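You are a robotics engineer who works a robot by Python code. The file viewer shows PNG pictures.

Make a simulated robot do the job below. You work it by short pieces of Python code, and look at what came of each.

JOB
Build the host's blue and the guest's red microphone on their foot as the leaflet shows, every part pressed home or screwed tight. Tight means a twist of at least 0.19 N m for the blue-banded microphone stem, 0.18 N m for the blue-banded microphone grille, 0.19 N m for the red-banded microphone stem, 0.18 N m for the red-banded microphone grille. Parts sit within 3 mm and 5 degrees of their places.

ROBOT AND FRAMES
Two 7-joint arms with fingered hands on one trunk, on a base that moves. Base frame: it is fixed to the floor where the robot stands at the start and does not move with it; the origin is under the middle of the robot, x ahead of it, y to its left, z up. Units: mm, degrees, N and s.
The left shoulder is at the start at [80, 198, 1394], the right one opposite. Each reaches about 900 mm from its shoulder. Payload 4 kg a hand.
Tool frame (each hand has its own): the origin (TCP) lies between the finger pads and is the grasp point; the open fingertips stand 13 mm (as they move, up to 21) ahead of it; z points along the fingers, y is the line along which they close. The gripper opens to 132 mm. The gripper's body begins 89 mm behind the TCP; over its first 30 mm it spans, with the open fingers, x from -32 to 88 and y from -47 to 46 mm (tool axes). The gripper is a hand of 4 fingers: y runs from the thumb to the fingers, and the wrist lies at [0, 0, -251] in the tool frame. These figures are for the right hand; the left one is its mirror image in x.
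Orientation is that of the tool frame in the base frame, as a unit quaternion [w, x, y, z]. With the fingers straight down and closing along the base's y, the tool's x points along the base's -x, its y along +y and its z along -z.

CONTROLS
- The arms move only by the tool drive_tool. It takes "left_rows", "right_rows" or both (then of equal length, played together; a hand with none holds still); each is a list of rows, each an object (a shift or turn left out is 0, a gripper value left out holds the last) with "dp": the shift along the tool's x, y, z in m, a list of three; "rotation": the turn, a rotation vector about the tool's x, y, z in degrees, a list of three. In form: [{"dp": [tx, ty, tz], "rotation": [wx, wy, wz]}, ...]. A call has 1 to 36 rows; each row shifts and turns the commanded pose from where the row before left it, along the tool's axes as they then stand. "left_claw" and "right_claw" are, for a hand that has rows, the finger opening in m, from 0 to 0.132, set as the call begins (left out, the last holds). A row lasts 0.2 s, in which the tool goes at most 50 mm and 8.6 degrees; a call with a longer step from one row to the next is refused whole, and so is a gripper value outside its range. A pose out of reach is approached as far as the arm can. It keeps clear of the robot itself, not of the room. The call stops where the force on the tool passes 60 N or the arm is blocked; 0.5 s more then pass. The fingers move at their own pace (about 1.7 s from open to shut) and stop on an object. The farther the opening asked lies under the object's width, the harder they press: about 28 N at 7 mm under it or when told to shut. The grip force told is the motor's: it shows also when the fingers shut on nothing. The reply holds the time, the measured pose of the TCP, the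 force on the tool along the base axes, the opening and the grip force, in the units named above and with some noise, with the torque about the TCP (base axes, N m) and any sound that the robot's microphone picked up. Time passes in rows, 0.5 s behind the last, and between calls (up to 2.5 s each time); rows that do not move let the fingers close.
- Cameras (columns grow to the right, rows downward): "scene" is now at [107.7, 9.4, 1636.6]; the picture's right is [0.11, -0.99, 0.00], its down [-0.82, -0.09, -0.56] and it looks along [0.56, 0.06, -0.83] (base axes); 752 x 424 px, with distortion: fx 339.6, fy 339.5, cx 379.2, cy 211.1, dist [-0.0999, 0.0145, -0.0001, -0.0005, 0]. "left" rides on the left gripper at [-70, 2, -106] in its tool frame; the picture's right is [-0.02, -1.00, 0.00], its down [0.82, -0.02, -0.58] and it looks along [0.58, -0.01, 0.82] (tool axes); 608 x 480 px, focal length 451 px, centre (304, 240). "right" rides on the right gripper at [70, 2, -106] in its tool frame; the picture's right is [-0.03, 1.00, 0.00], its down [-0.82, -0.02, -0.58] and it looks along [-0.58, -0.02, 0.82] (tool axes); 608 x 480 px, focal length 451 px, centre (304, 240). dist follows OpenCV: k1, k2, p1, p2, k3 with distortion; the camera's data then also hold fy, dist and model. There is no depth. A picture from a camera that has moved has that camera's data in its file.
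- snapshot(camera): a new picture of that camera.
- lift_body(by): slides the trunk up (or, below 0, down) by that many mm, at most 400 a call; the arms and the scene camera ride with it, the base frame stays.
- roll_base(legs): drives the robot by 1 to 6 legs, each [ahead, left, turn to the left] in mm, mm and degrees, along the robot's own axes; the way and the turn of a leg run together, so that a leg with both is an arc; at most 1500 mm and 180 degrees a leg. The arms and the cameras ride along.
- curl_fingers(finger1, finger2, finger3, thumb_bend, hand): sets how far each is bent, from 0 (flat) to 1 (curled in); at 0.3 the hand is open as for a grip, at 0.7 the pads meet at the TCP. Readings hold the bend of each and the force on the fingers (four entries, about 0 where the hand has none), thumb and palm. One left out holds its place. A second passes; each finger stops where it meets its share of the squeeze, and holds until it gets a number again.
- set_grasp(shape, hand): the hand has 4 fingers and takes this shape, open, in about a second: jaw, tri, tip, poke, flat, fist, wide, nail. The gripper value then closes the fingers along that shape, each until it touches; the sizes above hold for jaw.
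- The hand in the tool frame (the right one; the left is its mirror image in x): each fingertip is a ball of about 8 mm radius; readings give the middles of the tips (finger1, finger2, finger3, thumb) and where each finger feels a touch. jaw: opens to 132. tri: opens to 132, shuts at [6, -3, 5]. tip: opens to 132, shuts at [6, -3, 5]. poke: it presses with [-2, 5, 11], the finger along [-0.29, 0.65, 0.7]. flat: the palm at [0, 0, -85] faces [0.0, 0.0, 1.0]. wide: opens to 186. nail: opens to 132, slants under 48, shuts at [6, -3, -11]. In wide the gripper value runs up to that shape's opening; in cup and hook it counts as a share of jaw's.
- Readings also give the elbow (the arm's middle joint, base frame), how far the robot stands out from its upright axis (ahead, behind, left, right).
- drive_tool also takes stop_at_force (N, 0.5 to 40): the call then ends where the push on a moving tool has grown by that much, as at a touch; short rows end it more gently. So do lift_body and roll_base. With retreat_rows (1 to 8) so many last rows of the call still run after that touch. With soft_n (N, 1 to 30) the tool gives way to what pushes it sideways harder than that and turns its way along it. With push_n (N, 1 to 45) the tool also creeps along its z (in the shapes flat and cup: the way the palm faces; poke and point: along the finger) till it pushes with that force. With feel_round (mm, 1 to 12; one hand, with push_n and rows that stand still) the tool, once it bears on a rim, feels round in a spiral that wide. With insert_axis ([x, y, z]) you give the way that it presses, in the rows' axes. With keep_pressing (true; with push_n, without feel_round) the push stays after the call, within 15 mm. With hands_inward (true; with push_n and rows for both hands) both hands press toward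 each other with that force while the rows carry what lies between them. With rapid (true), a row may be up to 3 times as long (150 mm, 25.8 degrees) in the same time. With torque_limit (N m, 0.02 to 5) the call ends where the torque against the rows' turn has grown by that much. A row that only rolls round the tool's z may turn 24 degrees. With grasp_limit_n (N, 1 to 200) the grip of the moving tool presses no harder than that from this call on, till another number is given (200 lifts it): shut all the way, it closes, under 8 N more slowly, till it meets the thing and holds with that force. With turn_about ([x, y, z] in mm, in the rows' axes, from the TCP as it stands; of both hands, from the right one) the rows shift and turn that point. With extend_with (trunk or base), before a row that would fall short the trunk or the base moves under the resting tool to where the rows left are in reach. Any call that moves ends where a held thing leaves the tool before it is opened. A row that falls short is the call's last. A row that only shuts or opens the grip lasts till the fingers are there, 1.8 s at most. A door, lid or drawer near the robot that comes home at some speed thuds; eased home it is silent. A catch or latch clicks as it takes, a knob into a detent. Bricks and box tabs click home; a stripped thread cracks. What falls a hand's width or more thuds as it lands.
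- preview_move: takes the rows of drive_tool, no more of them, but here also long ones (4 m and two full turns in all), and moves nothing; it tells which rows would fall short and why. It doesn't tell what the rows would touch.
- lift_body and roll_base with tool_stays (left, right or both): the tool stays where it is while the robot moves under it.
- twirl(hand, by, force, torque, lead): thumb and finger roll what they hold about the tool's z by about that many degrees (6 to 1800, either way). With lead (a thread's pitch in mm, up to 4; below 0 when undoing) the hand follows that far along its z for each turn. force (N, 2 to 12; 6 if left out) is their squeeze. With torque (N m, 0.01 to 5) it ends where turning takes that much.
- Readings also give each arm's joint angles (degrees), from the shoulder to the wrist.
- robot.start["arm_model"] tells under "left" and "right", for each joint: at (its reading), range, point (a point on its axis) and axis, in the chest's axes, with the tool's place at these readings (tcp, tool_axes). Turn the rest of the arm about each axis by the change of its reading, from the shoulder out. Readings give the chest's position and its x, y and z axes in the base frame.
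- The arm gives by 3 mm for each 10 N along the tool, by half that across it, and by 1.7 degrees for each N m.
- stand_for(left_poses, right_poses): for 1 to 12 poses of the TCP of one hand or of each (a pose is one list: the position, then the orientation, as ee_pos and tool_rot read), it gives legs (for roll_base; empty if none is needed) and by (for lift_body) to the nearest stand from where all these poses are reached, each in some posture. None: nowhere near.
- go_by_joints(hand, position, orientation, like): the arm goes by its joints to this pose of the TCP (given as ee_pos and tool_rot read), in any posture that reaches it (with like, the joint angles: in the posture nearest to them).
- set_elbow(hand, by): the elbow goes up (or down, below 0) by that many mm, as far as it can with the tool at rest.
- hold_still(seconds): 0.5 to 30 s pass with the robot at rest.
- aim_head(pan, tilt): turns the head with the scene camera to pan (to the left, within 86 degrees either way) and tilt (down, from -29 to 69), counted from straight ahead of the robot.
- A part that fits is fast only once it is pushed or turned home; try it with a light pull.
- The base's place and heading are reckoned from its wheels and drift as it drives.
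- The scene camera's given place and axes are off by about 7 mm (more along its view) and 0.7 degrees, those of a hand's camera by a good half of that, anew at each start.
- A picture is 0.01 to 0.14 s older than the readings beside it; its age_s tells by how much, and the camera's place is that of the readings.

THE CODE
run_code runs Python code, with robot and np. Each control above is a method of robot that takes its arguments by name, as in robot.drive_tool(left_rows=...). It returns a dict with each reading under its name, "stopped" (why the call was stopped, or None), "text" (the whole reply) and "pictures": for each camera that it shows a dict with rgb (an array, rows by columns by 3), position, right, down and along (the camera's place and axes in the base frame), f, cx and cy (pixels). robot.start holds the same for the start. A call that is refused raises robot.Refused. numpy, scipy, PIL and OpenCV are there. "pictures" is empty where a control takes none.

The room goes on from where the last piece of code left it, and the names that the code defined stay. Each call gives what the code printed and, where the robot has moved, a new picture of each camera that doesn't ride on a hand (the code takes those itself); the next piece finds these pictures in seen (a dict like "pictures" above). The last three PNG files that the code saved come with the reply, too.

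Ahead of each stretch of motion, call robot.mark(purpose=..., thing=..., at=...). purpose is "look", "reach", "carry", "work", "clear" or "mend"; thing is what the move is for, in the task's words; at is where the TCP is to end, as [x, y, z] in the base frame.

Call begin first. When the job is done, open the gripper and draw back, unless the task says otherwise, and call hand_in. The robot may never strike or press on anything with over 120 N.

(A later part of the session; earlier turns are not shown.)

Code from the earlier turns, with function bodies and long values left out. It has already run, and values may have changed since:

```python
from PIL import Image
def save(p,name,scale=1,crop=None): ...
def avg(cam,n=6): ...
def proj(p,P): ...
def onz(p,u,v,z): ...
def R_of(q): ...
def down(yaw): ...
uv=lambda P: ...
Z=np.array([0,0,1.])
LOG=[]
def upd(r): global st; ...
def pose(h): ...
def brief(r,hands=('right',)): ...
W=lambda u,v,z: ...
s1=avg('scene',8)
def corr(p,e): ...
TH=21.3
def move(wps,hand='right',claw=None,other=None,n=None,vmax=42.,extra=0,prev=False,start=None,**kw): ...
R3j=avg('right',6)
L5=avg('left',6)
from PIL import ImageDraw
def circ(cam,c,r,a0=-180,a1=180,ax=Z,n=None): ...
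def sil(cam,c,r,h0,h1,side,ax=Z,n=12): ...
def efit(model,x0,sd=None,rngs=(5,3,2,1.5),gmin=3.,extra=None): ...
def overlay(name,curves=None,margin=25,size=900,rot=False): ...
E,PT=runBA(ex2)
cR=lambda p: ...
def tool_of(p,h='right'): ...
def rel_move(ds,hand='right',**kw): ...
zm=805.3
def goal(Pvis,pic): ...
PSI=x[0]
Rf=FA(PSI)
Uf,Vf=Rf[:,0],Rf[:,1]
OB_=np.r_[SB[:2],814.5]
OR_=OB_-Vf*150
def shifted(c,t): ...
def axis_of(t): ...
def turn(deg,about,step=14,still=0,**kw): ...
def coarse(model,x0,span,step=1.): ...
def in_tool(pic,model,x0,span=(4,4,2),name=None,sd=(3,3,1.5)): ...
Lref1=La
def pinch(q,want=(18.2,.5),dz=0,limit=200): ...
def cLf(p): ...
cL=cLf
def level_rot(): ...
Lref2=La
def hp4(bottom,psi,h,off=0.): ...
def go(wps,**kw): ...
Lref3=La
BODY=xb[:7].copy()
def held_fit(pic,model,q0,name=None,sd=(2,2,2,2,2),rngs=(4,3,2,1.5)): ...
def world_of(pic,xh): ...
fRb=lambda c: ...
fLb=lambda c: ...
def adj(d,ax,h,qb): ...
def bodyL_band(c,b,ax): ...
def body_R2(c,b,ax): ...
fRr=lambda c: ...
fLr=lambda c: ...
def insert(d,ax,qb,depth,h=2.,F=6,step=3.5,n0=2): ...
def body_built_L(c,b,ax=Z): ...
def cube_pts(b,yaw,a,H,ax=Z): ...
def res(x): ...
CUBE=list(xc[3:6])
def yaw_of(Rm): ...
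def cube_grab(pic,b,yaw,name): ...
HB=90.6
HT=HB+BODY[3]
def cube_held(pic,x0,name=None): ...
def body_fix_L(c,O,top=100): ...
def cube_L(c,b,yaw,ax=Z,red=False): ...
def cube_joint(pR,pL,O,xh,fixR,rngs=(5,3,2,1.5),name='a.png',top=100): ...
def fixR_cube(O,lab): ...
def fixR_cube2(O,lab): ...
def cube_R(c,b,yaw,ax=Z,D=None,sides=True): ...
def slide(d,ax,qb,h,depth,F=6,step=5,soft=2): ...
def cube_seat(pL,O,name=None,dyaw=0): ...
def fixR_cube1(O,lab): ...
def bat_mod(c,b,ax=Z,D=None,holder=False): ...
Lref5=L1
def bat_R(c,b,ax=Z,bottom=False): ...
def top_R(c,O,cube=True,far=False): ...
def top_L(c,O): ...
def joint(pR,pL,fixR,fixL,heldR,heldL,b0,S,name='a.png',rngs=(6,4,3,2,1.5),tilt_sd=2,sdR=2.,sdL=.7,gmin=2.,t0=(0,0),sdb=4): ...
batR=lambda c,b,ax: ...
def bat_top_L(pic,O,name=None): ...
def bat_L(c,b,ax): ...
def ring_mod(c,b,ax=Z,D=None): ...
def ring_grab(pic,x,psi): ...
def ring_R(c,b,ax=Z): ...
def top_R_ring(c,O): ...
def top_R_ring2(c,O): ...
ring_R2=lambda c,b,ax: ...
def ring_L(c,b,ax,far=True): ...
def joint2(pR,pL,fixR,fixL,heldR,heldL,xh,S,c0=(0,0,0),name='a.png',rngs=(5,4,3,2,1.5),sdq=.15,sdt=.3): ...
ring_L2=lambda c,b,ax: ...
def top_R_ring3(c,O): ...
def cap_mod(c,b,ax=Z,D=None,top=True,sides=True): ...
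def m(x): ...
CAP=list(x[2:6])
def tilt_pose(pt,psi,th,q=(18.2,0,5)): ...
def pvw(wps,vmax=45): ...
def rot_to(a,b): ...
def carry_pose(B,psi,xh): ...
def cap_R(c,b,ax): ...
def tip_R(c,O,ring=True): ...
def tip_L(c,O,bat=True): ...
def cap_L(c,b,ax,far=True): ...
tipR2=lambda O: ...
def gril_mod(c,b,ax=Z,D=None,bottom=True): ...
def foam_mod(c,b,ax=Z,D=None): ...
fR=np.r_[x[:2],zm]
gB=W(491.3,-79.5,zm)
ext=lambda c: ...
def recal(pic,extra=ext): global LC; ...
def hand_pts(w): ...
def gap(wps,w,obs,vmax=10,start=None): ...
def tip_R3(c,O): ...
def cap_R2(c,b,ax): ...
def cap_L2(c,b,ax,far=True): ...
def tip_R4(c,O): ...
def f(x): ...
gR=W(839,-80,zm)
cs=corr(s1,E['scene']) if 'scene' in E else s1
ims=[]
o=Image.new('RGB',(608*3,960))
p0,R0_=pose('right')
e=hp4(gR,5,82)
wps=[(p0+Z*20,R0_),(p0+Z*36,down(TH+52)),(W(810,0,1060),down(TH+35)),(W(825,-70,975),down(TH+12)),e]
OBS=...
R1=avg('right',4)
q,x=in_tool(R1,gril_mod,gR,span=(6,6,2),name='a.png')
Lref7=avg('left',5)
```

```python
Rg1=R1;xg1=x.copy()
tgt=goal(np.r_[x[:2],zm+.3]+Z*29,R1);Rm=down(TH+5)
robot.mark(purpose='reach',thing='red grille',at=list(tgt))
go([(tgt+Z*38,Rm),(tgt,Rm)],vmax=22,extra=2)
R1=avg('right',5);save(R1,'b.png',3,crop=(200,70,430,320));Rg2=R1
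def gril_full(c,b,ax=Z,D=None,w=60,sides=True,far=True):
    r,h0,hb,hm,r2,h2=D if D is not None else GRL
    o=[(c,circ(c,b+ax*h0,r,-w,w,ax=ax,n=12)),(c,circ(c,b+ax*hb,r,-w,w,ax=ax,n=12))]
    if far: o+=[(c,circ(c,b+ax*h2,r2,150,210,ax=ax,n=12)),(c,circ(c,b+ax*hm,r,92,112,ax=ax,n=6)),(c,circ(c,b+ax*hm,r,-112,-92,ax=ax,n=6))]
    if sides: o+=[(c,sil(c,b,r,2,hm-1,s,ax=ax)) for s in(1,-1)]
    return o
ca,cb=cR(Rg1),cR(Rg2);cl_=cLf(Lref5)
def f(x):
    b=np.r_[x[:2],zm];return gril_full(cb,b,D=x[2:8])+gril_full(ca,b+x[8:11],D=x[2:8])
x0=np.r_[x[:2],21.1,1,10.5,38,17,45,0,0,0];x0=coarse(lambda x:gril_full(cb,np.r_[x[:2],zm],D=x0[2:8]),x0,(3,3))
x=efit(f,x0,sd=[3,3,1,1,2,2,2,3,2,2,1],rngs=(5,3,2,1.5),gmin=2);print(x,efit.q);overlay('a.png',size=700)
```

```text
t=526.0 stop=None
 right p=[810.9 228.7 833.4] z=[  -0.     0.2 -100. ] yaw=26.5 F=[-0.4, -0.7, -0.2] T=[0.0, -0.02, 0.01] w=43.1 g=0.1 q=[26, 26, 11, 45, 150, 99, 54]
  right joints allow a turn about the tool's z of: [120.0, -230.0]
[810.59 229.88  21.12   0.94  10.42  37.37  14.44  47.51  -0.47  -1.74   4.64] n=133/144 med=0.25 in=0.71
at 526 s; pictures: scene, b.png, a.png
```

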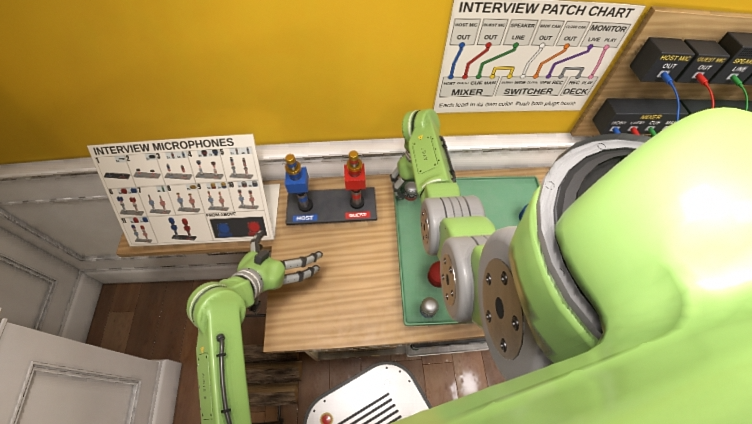

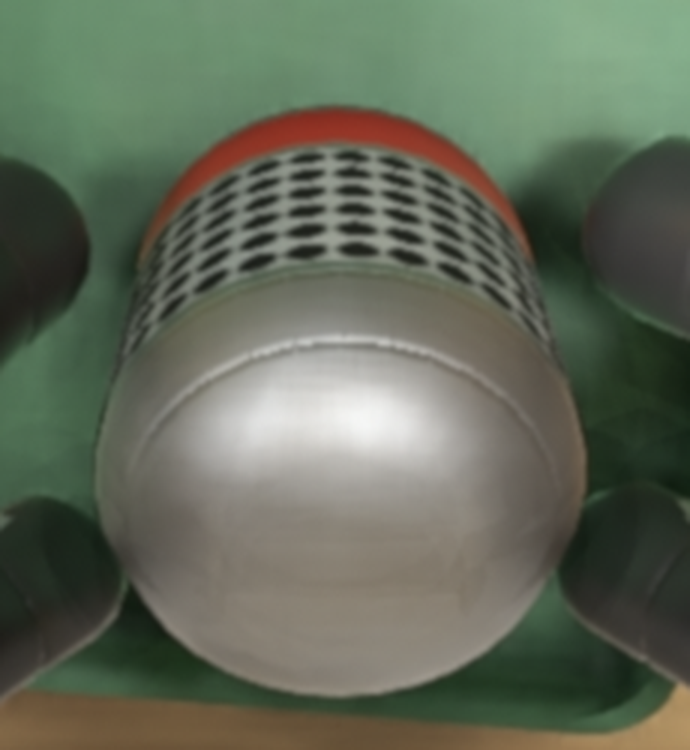

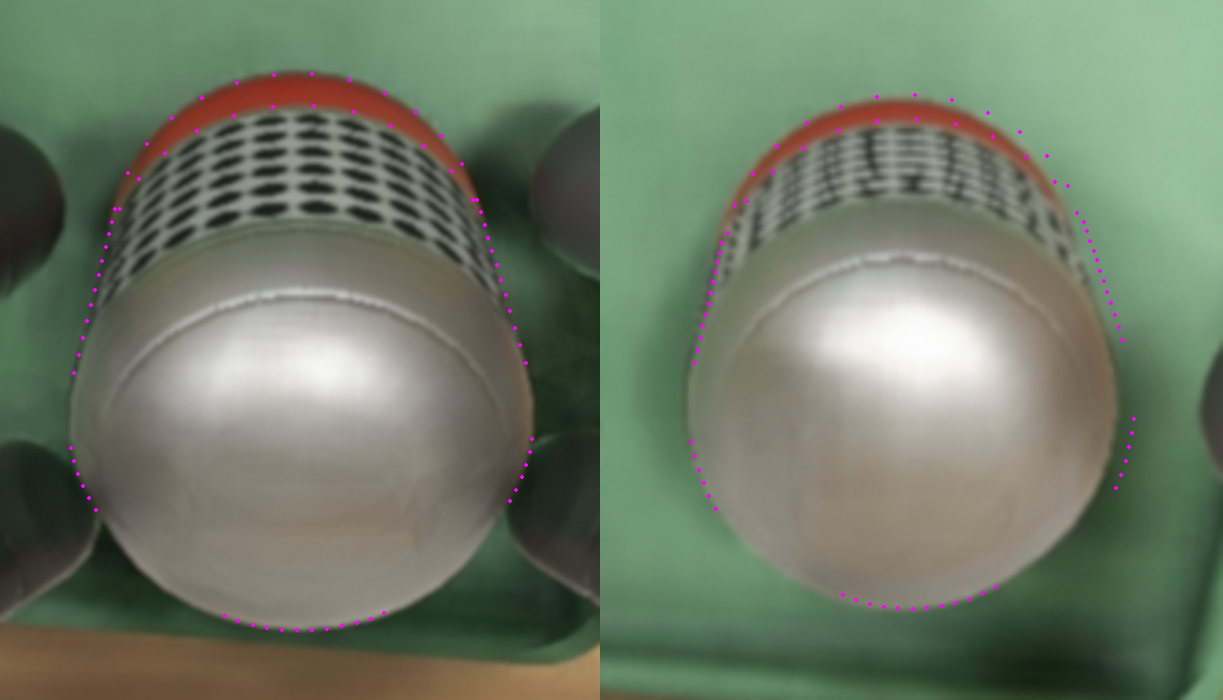

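```python
x=efit(lambda x:gril_full(cb,np.r_[x[:2],zm],D=x[2:8]),x[:8],sd=[3,3,.3,.5,1,1,2,.5],rngs=(3,2,1.5),gmin=2);GRL=list(x[2:8]);print(GRL,efit.q)
tp,tR=tool_of(Rg2);q=tR.T@(np.r_[x[:2],zm]-tp);print(q)
r=pinch(q,want=(-.2,.3))
R2=avg('right',4);save(R2,'b.png',1.5)
gril_R=lambda c,b,ax:gril_full(c,b,ax,w=20,sides=False)
xh=held_fit(R2,gril_R,[-.2,.3,q[2]],'a.png',sd=(2,2,1,.3,.3))
```

```text
[np.float64(21.090103517232667), np.float64(0.9470127724424978), np.float64(10.505482653226368), np.float64(37.42698947767592), np.float64(17.62891046162237), np.float64(44.119536075909394)] n=72/72 med=0.14 in=0.78
[ 0.65  0.08 28.96]
t=528.2 stop=None
 right p=[810.4 228.5 833.2] z=[  -0.     0.2 -100. ] yaw=26.5 F=[-0.6, -0.2, 0.3] T=[-0.01, 0.01, 0.04] w=19.9 g=19.7 q=[26, 26, 11, 46, 150, 99, 54]
  right joints allow a turn about the tool's z of: [120.0, -230.0]
  ff [19.0, 18.0, 17.1, 0.1, 16.8, 0.0] [[18.0, 18.4, 5.1], [-17.9, 17.5, 5.2], [-18.4, -17.1, 3.5], [19.6, -15.9, 5.3]]
held: bottom in tool [-0.94  0.5  28.27] lean of top to tool x,y [-0.55  0.42] n=48/48 med=0.16 in=0.92
at 528 s; pictures: scene, b.png, a.png
```

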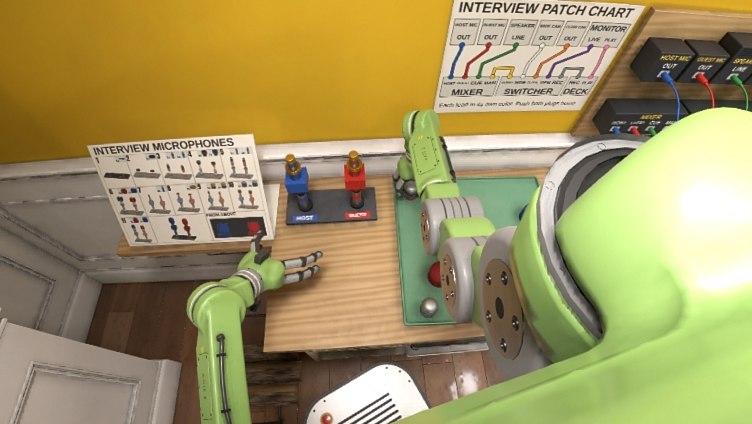

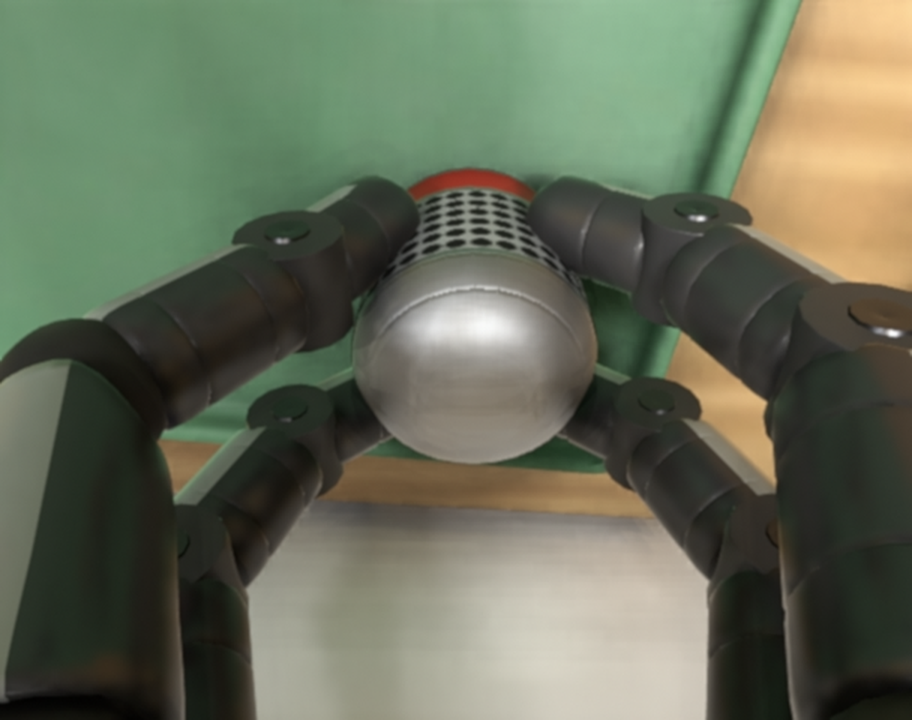

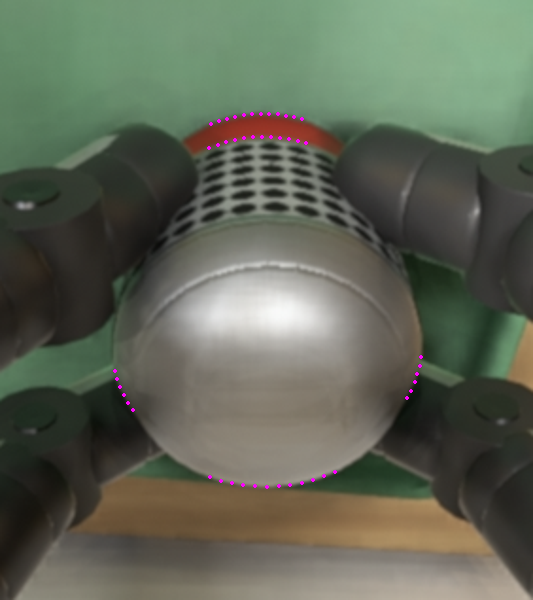

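```python
S=OR_+Z*HT;xq=np.r_[-.6,.5,28.4,0,0];p0,R0_=pose('right')
end=carry_pose(S+Z*35,200,xq)
wps=[(p0+Z*25,R0_),carry_pose(W(805,-75,900),25,xq),carry_pose(W(785,-45,1000),90,xq),carry_pose(W(790,10,1060),155,xq),carry_pose(S+Z*49-Vf*8-Uf*4,197,xq),end]
print(pvw(wps+[carry_pose(S-Z*5,200,xq)]),gap(wps,20,OBS))
robot.mark(purpose='carry',thing='red grille',at=list(end[0]))
r=go(wps,extra=3);print(r['right_finger forces'])
R1=avg('right',4);L1=avg('left',4);save(R1,'b.png',3,crop=(190,0,440,320));Image.fromarray(L1['rgb']).rotate(180).crop((320,10,470,170)).resize((900,960),Image.LANCZOS).save('c.png')
xh=held_fit(R1,gril_R,xh,sd=(1,1,1,.3,.3))
```

```text
every row is in reach {'foamR': np.float64(162.0), 'grilB': np.float64(248.7), 'micR': np.float64(61.1), 'ringR': np.float64(59.0), 'tipR': np.float64(26.0), 'tipB': np.float64(93.9)}
t=534.9 stop=None
 right p=[ 726.7  373.1 1071.1] z=[   0.3   -0.7 -100. ] yaw=-138.9 F=[-1.0, -0.7, -1.0] T=[0.01, 0.03, -0.02] w=19.9 g=19.0 q=[7, 10, 74, 22, 130, 134, -141]
  right joints allow a turn about the tool's z of: [330.0, -30.0]
[24.1, 23.7, 25.1, 0.0, 24.3, 0.0]
held: bottom in tool [-0.65  0.28 28.68] lean of top to tool x,y [-1.86  0.25] n=48/48 med=0.17 in=0.81
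at 535 s; pictures: scene, b.png, c.png
```

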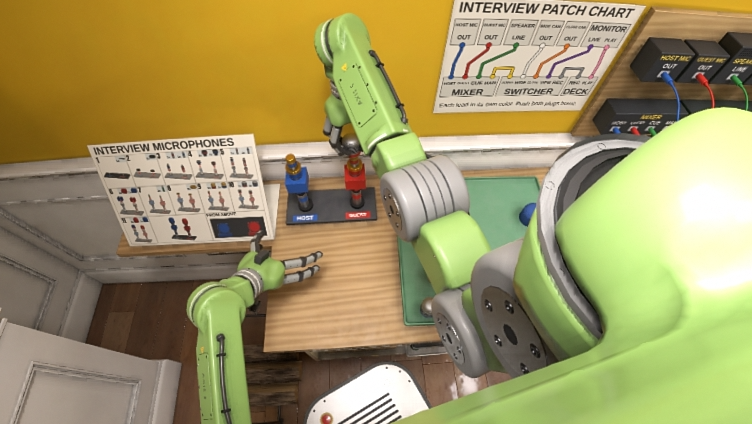

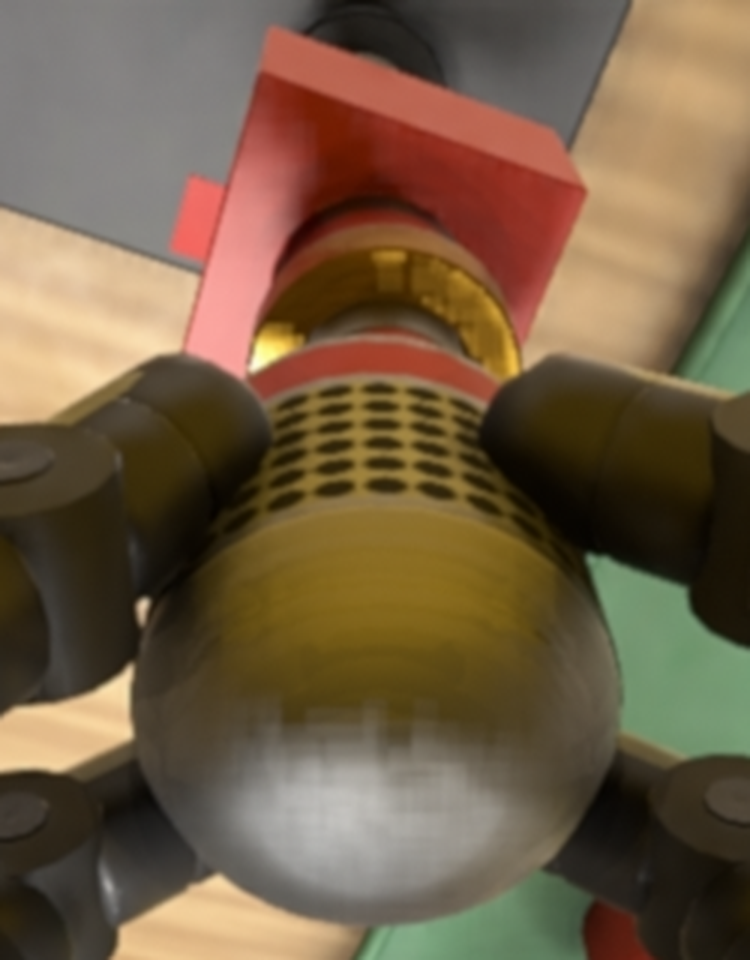

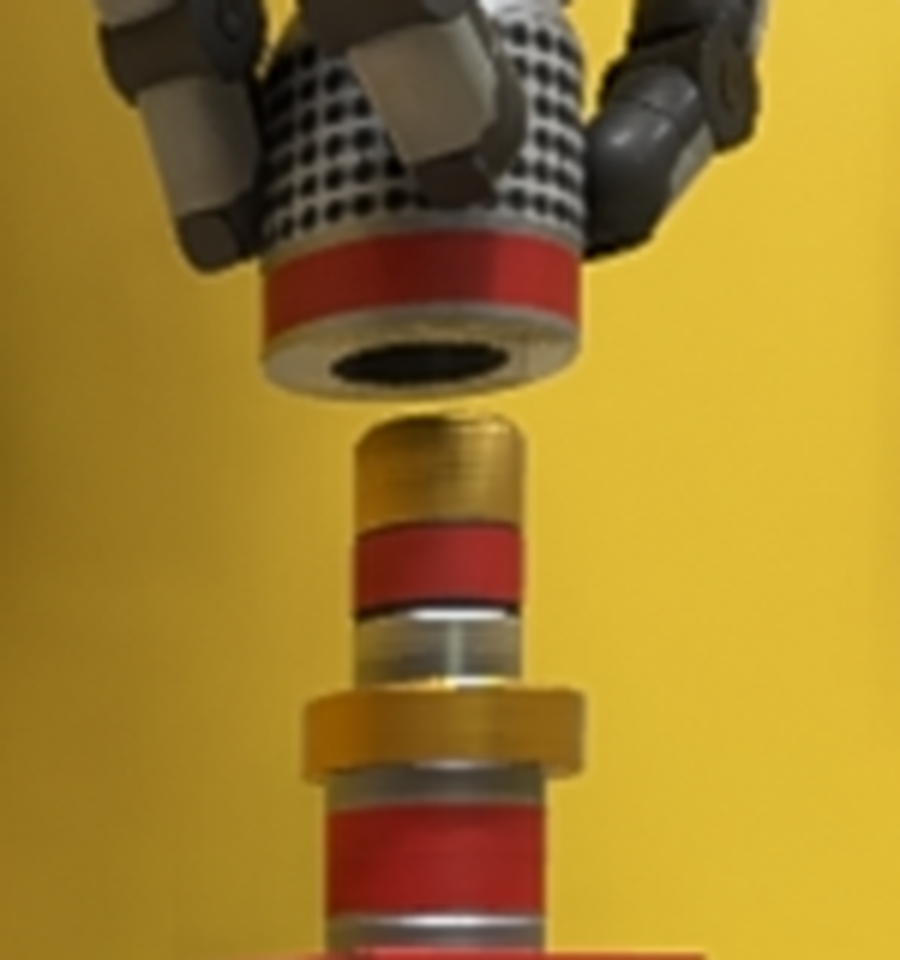

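```python
RT=HT-9.7
def head_L(c,O,cap=True):
    t=O+Z*HT;o=tip_L(c,O,False)
    if cap: o+=[(c,sil(c,t,11.3,2,22,s,n=16)) for s in(1,-1)]+[(c,circ(c,t+Z*CAP[2],11.3,-55,55))]
    return o
def head_R(c,O,low=False):
    t=O+Z*HT;b=O+Z*HB;P=cube_pts(O+Z*108.8,PSI-.2,*CUBE[:2])
    o=[(c,circ(c,b+Z*BODY[5],BODY[0],-35,35)),(c,circ(c,O+Z*(HT-20.1),19.1,-50,50))]
    if not low: o+=[(c,circ(c,O+Z*RT,19.1,s*50,s*80)) for s in(1,-1)]+[(c,circ(c,t+Z*.5,11.3,-25,25,n=8))]
    return o
def gril_L(c,b,ax,far=True):
    r,h0,hb,hm,r2,h2=GRL
    o=[(c,sil(c,b,r,1,12,s,ax=ax,n=10)) for s in(1,-1)]+[(c,circ(c,b+ax*hb,r,-60,60,ax=ax)),(c,circ(c,b,11.9,-80,80,ax=ax))]
    if far: o+=[(c,circ(c,b,r,105,255,ax=ax)),(c,circ(c,b,11.9,100,260,ax=ax))]
    return o
xh=np.r_[-.65,.3,28.7,-.8,.25]
d,ax=joint2(R1,L1,lambda c:head_R(c,OR_),lambda c:head_L(c,OR_),gril_R,gril_L,xh,S,c0=(0,0,-1),rngs=(3,2,1.5),sdq=.5,sdt=1)
```

```text
camR [ 1.79  2.01 -0.36] camL [-0.01 -0.1  -0.88] slip [ 0.07 -0.49  0.31] | held rel. (u,v,z): [ 1.68  2.3  34.23] tilt [-0.67  0.45] n=287/294 med=0.19 in=0.80
at 535 s; pictures: a.png
```

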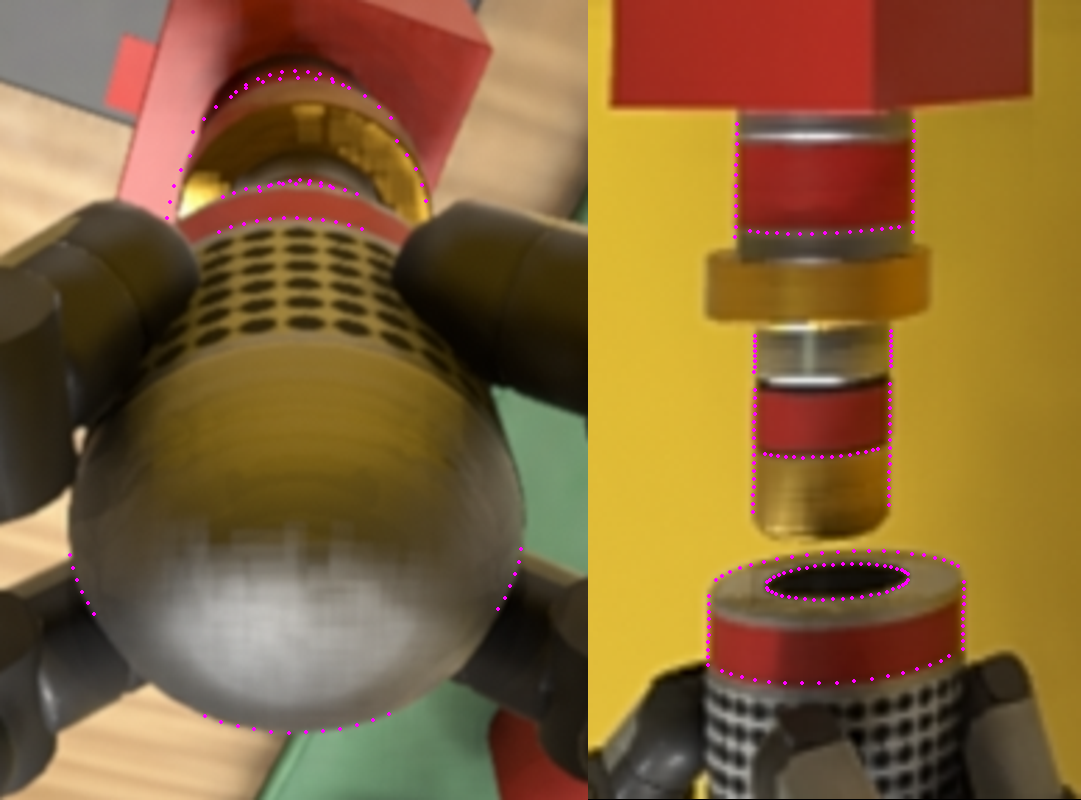

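```python
xh=np.r_[xh[:3]+tool_of(R1)[1].T@joint.x[6:9],xh[3:]]
e=adj(d,axis_of([-.3,.4]),27.5,xh[:3])
robot.mark(purpose='carry',thing='red grille',at=list(e[0]))
move([e],n=3,extra=2)
R1=avg('right',4);L1=avg('left',4)
def head_R2(c,O):
    b=O+Z*HB;P=cube_pts(O+Z*108.8,PSI-.2,*CUBE[:2])
    return [(c,circ(c,b+Z*58,CUBE[2],-45,45)),(c,circ(c,O+Z*RT,11.6,-35,35))]+[(c,circ(c,O+Z*RT+RO[tuple(O)],19.1,s*45,s*70)) for s in(1,-1)]
RO={tuple(OR_):Rf@[-.3,-.6,0],tuple(OB_):np.zeros(3)}
d,ax=joint2(R1,L1,lambda c:head_R2(c,OR_),lambda c:head_L(c,OR_),gril_R,lambda c,b,ax:gril_L(c,b,ax,False),xh,S,c0=(1,1,0),rngs=(3,2,1.5),sdq=.3,sdt=.5)
```

```text
t=536.4 stop=None
 right p=[ 726.   369.7 1065.4] z=[   0.     0.4 -100. ] yaw=-138.9 F=[0.5, 0.3, -0.1] T=[0.03, -0.01, -0.03] w=19.8 g=19.5 q=[7, 8, 74, 23, 131, 133, -141]
  right joints allow a turn about the tool's z of: [330.0, -30.0]
camR [ 2.17  2.65 -1.17] camL [-0.   -0.15 -0.75] slip [-0.8  -0.39  0.96] | held rel. (u,v,z): [ 0.79  0.06 27.74] tilt [2.66 0.8 ] n=235/241 med=0.19 in=0.79
at 536 s; pictures: scene, a.png
```

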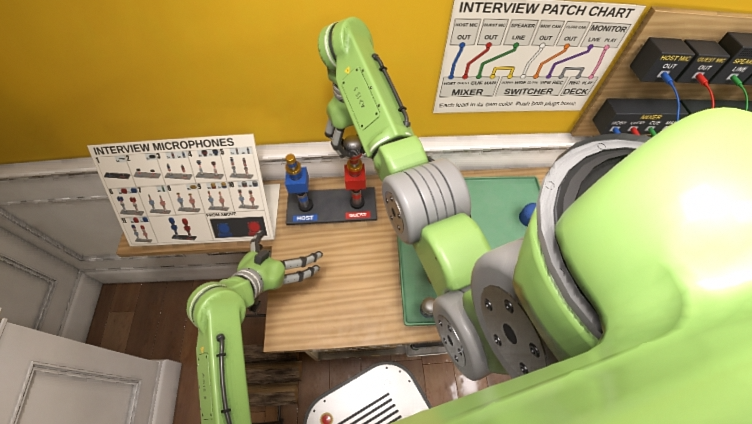

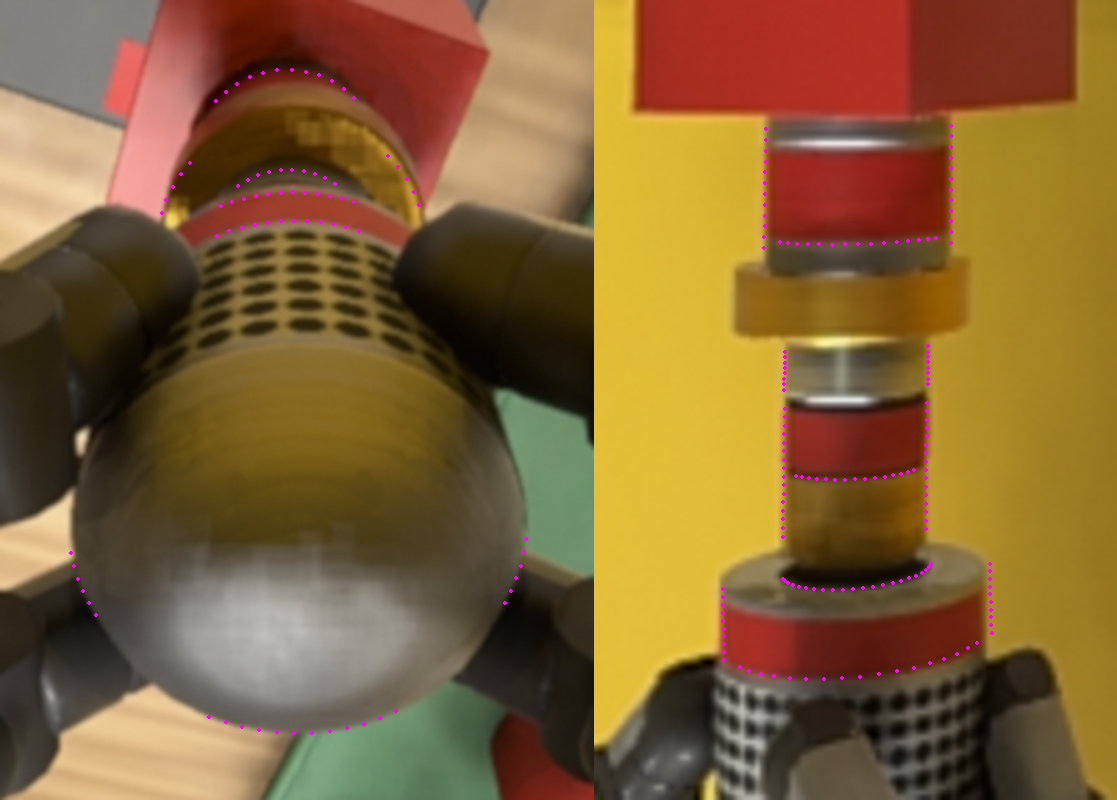

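```python
robot.mark(purpose='carry',thing='red grille',at=list(pose('right')[0]-Z*31))
z0=pose('right')[0][2]
r=rel_move([Vf*.3-Z*2]+[-Z*3]+[-Z*5]*4+[-Z*3]*5,stop_at_force=4)
print(z0-r['right_ee_pos'][2],r['right_finger forces'])
L1=avg('left',4)
def gril_h(pic,O,h0,name=None,dx=0):
    c0=cLf(pic);al=np.array(c0['along']);lat=np.cross(Z,O-np.array(c0['position']));lat/=np.linalg.norm(lat)
    def m(x):
        c=shifted(c0,x[1:4]-al*(x[1:4]@al));b=O+Z*(RT+x[0])+lat*x[4];ro=BODY[0];bb=O+Z*HB
        return [(c,circ(c,bb+Z*BODY[6],ro,-55,55))]+[(c,sil(c,bb,ro,60,79,s)) for s in(1,-1)]+[(c,circ(c,b+Z*GRL[2],GRL[0],-60,60))]+[(c,sil(c,b,GRL[0],2,10,s,n=8)) for s in(1,-1)]
    x=coarse(m,[h0,0,0,0,0],(3,),.5)
    x=efit(m,x,sd=[3,1,1,1,1],rngs=(2,1.5),gmin=2);print('grille over ring %.2f side %.2f'%(x[0],x[4]),x[1:4],efit.q)
    if name: overlay(name,margin=40)
    return x[0]
h=gril_h(L1,OR_,27.5+9.7-(z0-r['right_ee_pos'][2]),'a.png')
```

```text
t=539.2 stop=stopped in row 11 (right hand): the force on the tool changed by as much as was asked; the commanded pose now lies on the row's line, as far along as the tool got
 right p=[ 727.3  370.2 1029. ] z=[  -0.1    0.2 -100. ] yaw=-138.9 F=[0.5, 0.2, -0.6] T=[-0.06, -0.04, -0.01] w=19.8 g=26.6 q=[7, 8, 69, 26, 135, 128, -137]
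  right joints allow a turn about the tool's z of: [330.0, -40.0] | stopped in row 11 (right hand): the force on the tool changed by as much as was asked; the commanded pose now lies on the row's line, as far along as the tool got
36.40000000000009 [30.5, 32.4, 31.8, 0.0, 35.0, 0.0]
grille over ring 2.95 side -0.08 [-0.03 -0.07 -0.29] n=72/72 med=0.10 in=1.00
at 539 s; pictures: scene, a.png
```

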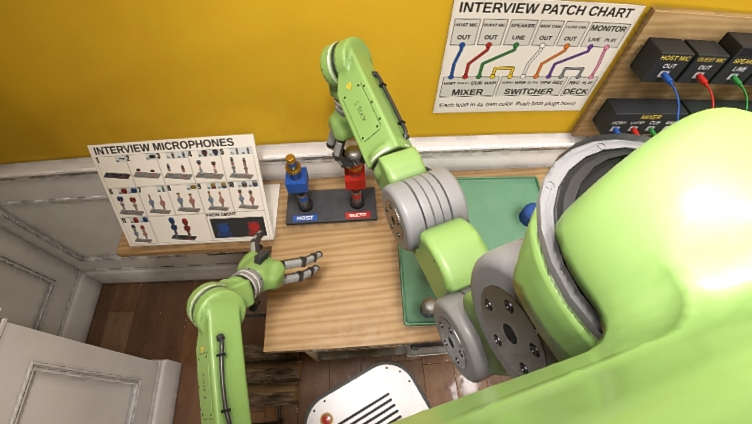

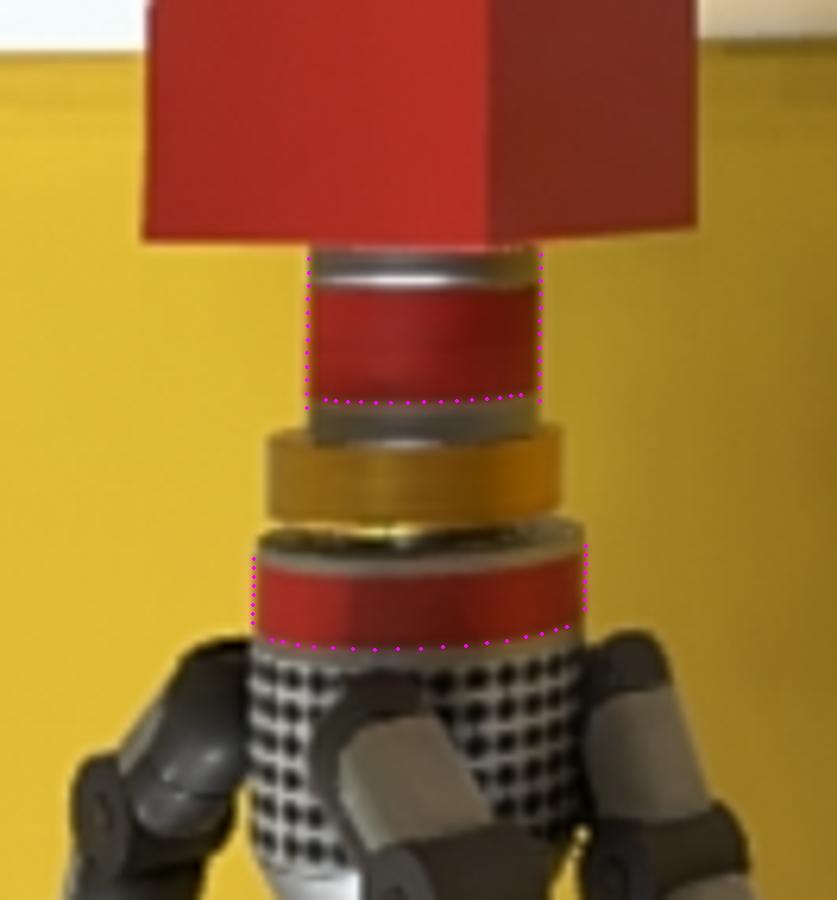

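```python
robot.mark(purpose='work',thing='red grille',at=list(pose('right')[0]))
AB0=np.zeros(3)
r=turn(160,AB0,step=16,push_n=2.5,torque_limit=.12)
L1=avg('left',3);h=gril_h(L1,OR_,2.3,'a.png');cube_seat(L1,OR_)
```

```text
t=541.7 stop=None
 right p=[ 727.9  371.3 1030.3] z=[  -0.1    0.2 -100. ] yaw=60.9 F=[3.0, -1.4, 1.1] T=[0.03, -0.13, 0.04] w=19.7 g=28.3 q=[7, 15, 44, 53, 122, 145, 10]
  right joints allow a turn about the tool's z of: [170.0, -200.0]
  axial torque 0.040 axis at [ 727.9  371.3 1030.3] [31.6, 32.7, 35.7, 0.0, 36.4, 0.0]
grille over ring 2.46 side -0.00 [-0.04 -0.72 -0.15] n=72/72 med=0.08 in=0.99
cube bottom 108.69 yaw -0.01 [ 0.21 -0.44  0.44  0.7 ] n=226/230 med=0.16 in=0.98
at 542 s; pictures: scene, a.png
```

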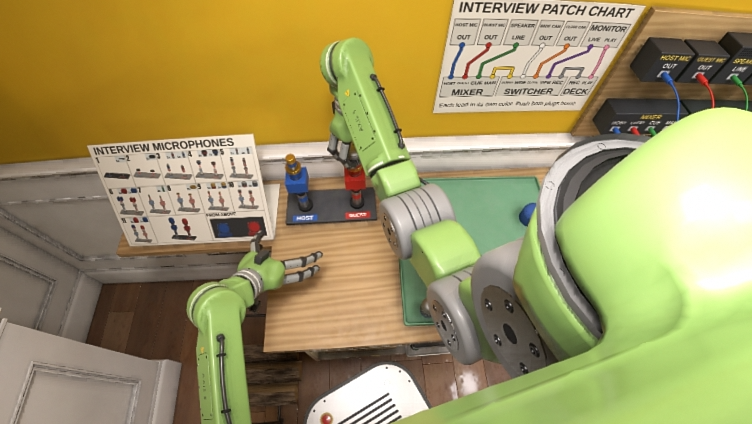

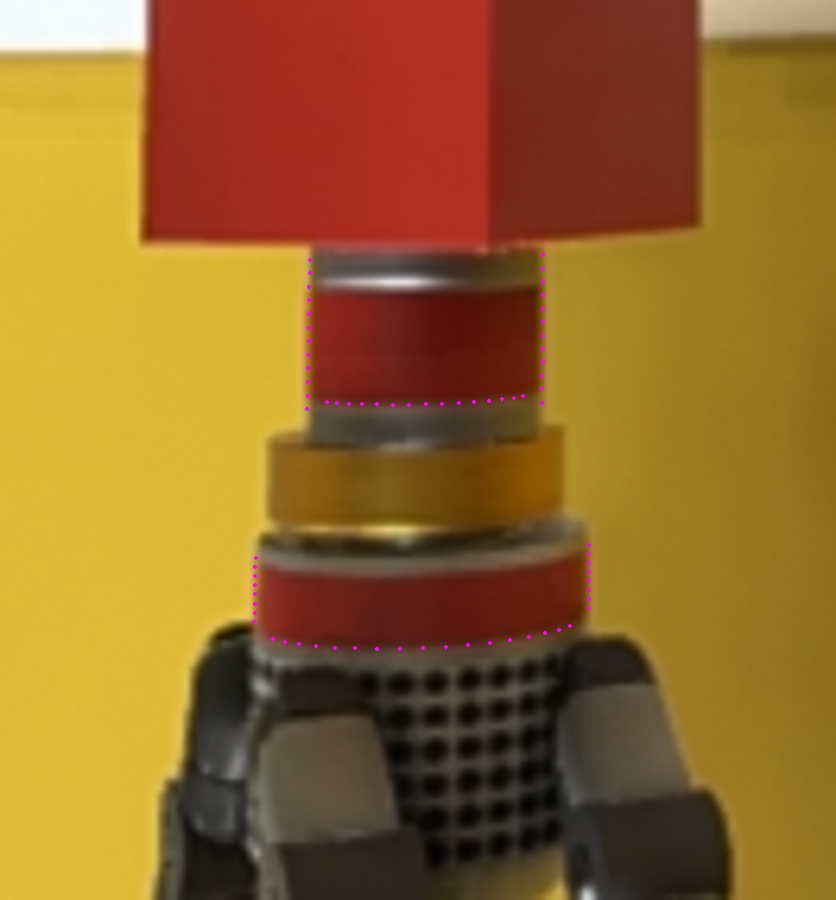

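```python
r=turn(155,AB0,step=16,push_n=2.5,torque_limit=.12,soft_n=2)
L1=avg('left',3);h=gril_h(L1,OR_,2.0,'a.png');cube_seat(L1,OR_)
```

```text
t=544.2 stop=None
 right p=[ 727.8  371.4 1029.8] z=[  -0.    -0.3 -100. ] yaw=-94.0 F=[-2.0, -1.6, 1.9] T=[-0.07, -0.06, 0.01] w=19.7 g=22.3 q=[7, 28, 13, 77, 107, 162, 150]
  right joints allow a turn about the tool's z of: [20.0, -350.0]
  axial torque 0.010 axis at [ 727.8  371.4 1029.8] [32.2, 33.8, 35.3, 0.2, 35.4, 0.1]
grille over ring 2.02 side 0.16 [-0.04 -0.3  -0.22] n=72/72 med=0.11 in=0.99
cube bottom 108.68 yaw -0.19 [ 0.02 -0.04  0.31  0.49] n=227/230 med=0.15 in=0.96
at 544 s; pictures: scene, a.png
```

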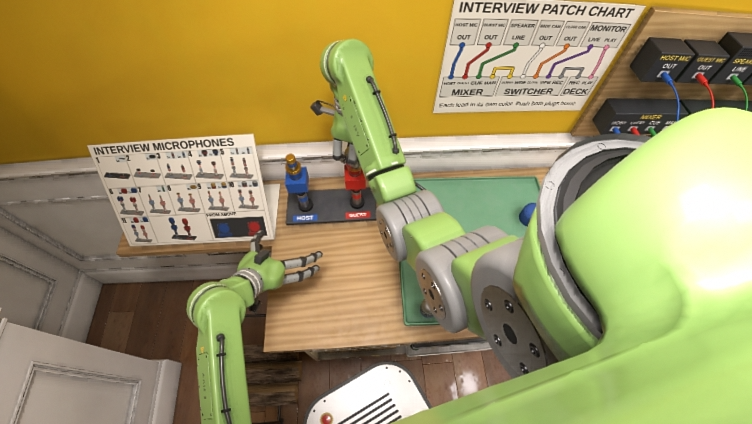

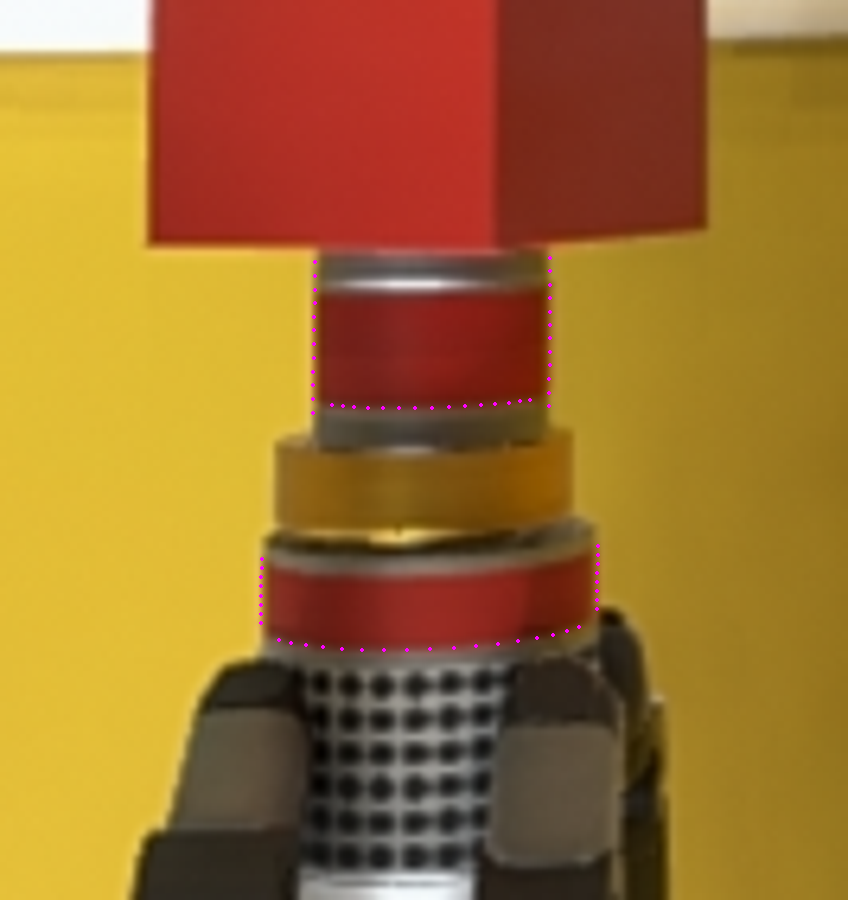

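```python
def regrip_g(O,h,back,opening=46,name='a.png'):
    n=int(np.ceil(back/23));w=np.ones(n+1);w[0]=w[-1]=.5;w=w/w.sum()*back
    rows=[{'dp':[0,0,0]}]*2+[{'dp':[0,0,0],'rotation':[0,0,-float(a)]} for a in w]+[{'dp':[0,0,0]}]
    r=upd(robot.drive_tool(right_rows=rows,right_claw=opening/1000));brief(r)
    return centre_g(O,h,name)
def centre_g(O,h,name='a.png'):
    pic=avg('right',3);c=cR(pic);tp,tR=tool_of(pic);L=avg('left',2)
    f=lambda x:gril_full(c,x)
    x=coarse(f,O+Z*(RT+h),(4,4,2));x=efit(f,x,sd=[3,3,1.5],rngs=(3,2,1.5),gmin=2);q=tR.T@(x+Z*24-tp);print('grip point in tool',q,efit.q);overlay(name,size=500)
    return q
def close_g(q):
    e=np.array([q[0]+.4,q[1]-.3]);assert np.abs(e).max()<4,e
    r=upd(robot.drive_tool(right_rows=[{'dp':[e[0]/1000,e[1]/1000,float(np.clip(q[2]-5,-3,3))/1000],'rotation':(level_rot()*.7).tolist()}]+[{'dp':[0,0,0]}]*6,right_claw=0.0));brief(r);print('  ff',r['right_finger forces']);return r
robot.mark(purpose='work',thing='red grille',at=list(pose('right')[0]))
q=regrip_g(OR_,2.0,312)
```

```text
t=549.1 stop=None
 right p=[ 727.6  371.8 1028.7] z=[  -0.8    0.4 -100. ] yaw=-141.1 F=[0.4, -0.6, -0.4] T=[0.03, 0.01, 0.03] w=48.0 g=0.2 q=[7, 8, 68, 26, 135, 128, -135]
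  right joints allow a turn about the tool's z of: [330.0, -40.0]
grip point in tool [-1.64  0.7   3.57] n=68/72 med=0.23 in=0.79
at 549 s; pictures: scene, a.png
```

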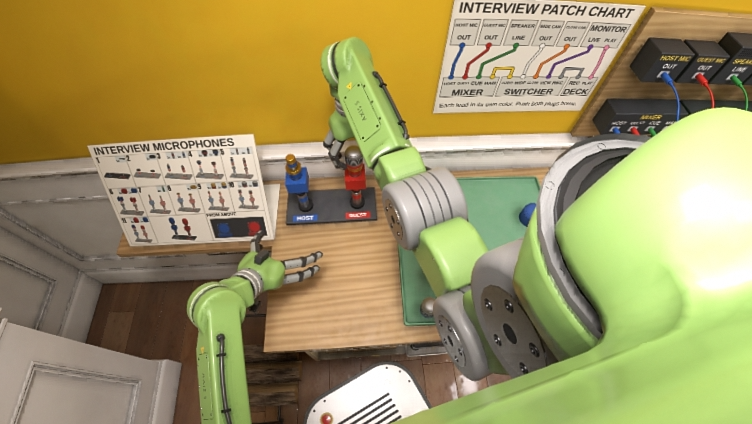

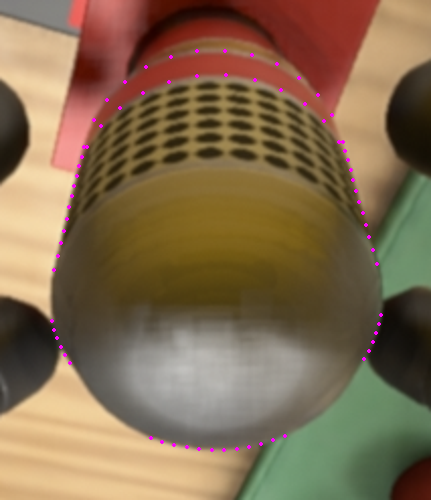

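```python
r=close_g(q)
r=turn(305,AB0,step=16,push_n=2.5,torque_limit=.12,soft_n=2)
L1=avg('left',3);h=gril_h(L1,OR_,1.1,'a.png');cube_seat(L1,OR_)
```

```text
t=550.9 stop=None
 right p=[ 726.2  368.  1028.8] z=[   0.3   -0.1 -100. ] yaw=-141.8 F=[-1.9, -1.4, 0.2] T=[0.02, 0.03, 0.07] w=24.5 g=23.5 q=[7, 7, 69, 26, 134, 128, -135]
  right joints allow a turn about the tool's z of: [330.0, -40.0]
  ff [19.2, 14.2, 14.8, 0.0, 17.3, 0.1]
t=555.5 stop=None
 right p=[ 729.7  368.1 1027.2] z=[   0.    -1.1 -100. ] yaw=-86.9 F=[-2.9, -5.6, 1.8] T=[-0.09, 0.01, 0.03] w=26.2 g=28.1 q=[7, 27, 16, 75, 108, 160, 145]
  right joints allow a turn about the tool's z of: [30.0, -350.0]
  axial torque 0.030 axis at [ 729.7  368.1 1027.2] [29.9, 22.5, 26.4, 0.1, 32.2, 0.0]
grille over ring 1.12 side -0.13 [-0.01 -0.92  0.15] n=72/72 med=0.11 in=0.89
cube bottom 108.72 yaw -0.14 [-0.28 -0.25  0.6   0.62] n=226/230 med=0.17 in=0.97
at 555 s; pictures: scene, a.png
```

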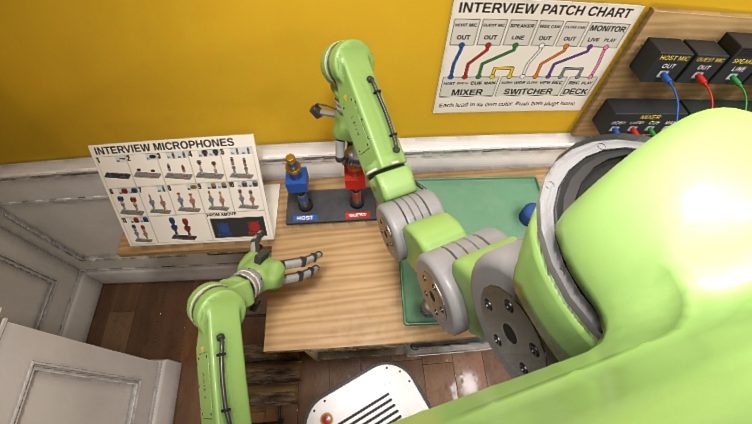

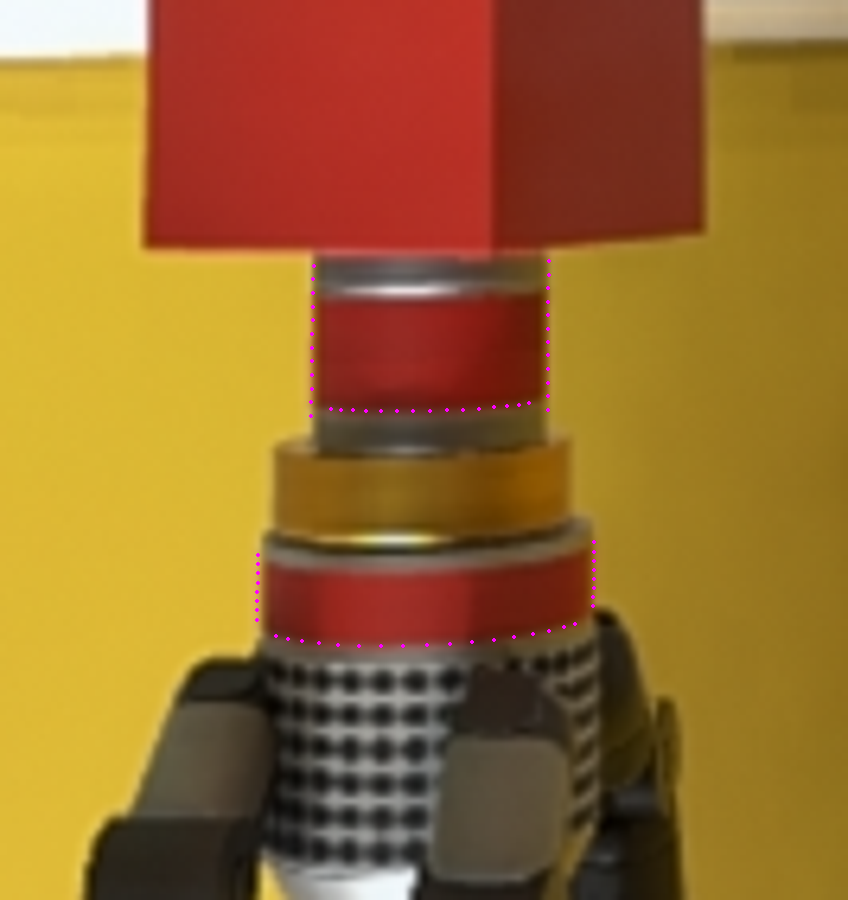

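```python
q=regrip_g(OR_,1.1,305)
r=close_g(q)
def ecc():
    pic=avg('right',3);x=held_fit(pic,gril_R,[-.5,.3,29,-.6,.3],'b.png',sd=(2,2,1.5,.2,.2));return np.array([x[0],x[1],5.])
ab=ecc()
```

```text
t=561.6 stop=None
 right p=[ 730.6  368.4 1028. ] z=[   0.1   -1.  -100. ] yaw=-141.5 F=[0.1, -0.6, -0.4] T=[-0.01, 0.0, -0.01] w=46.5 g=0.1 q=[7, 9, 65, 29, 133, 130, -136]
  right joints allow a turn about the tool's z of: [330.0, -40.0]
grip point in tool [-2.41 -2.15  3.87] n=70/72 med=0.25 in=0.74
t=563.9 stop=None
 right p=[ 726.7  370.1 1027.3] z=[  -0.3   -0.3 -100. ] yaw=-141.4 F=[2.0, -2.3, 0.2] T=[0.02, -0.08, -0.02] w=22.1 g=20.8 q=[7, 8, 66, 29, 134, 129, -136]
  right joints allow a turn about the tool's z of: [330.0, -40.0]
  ff [18.9, 18.1, 15.0, 0.0, 18.3, 0.0]
held: bottom in tool [-0.76 -0.04 27.06] lean of top to tool x,y [2.25 0.25] n=43/48 med=0.10 in=0.91
at 564 s; pictures: scene, a.png, b.png
```

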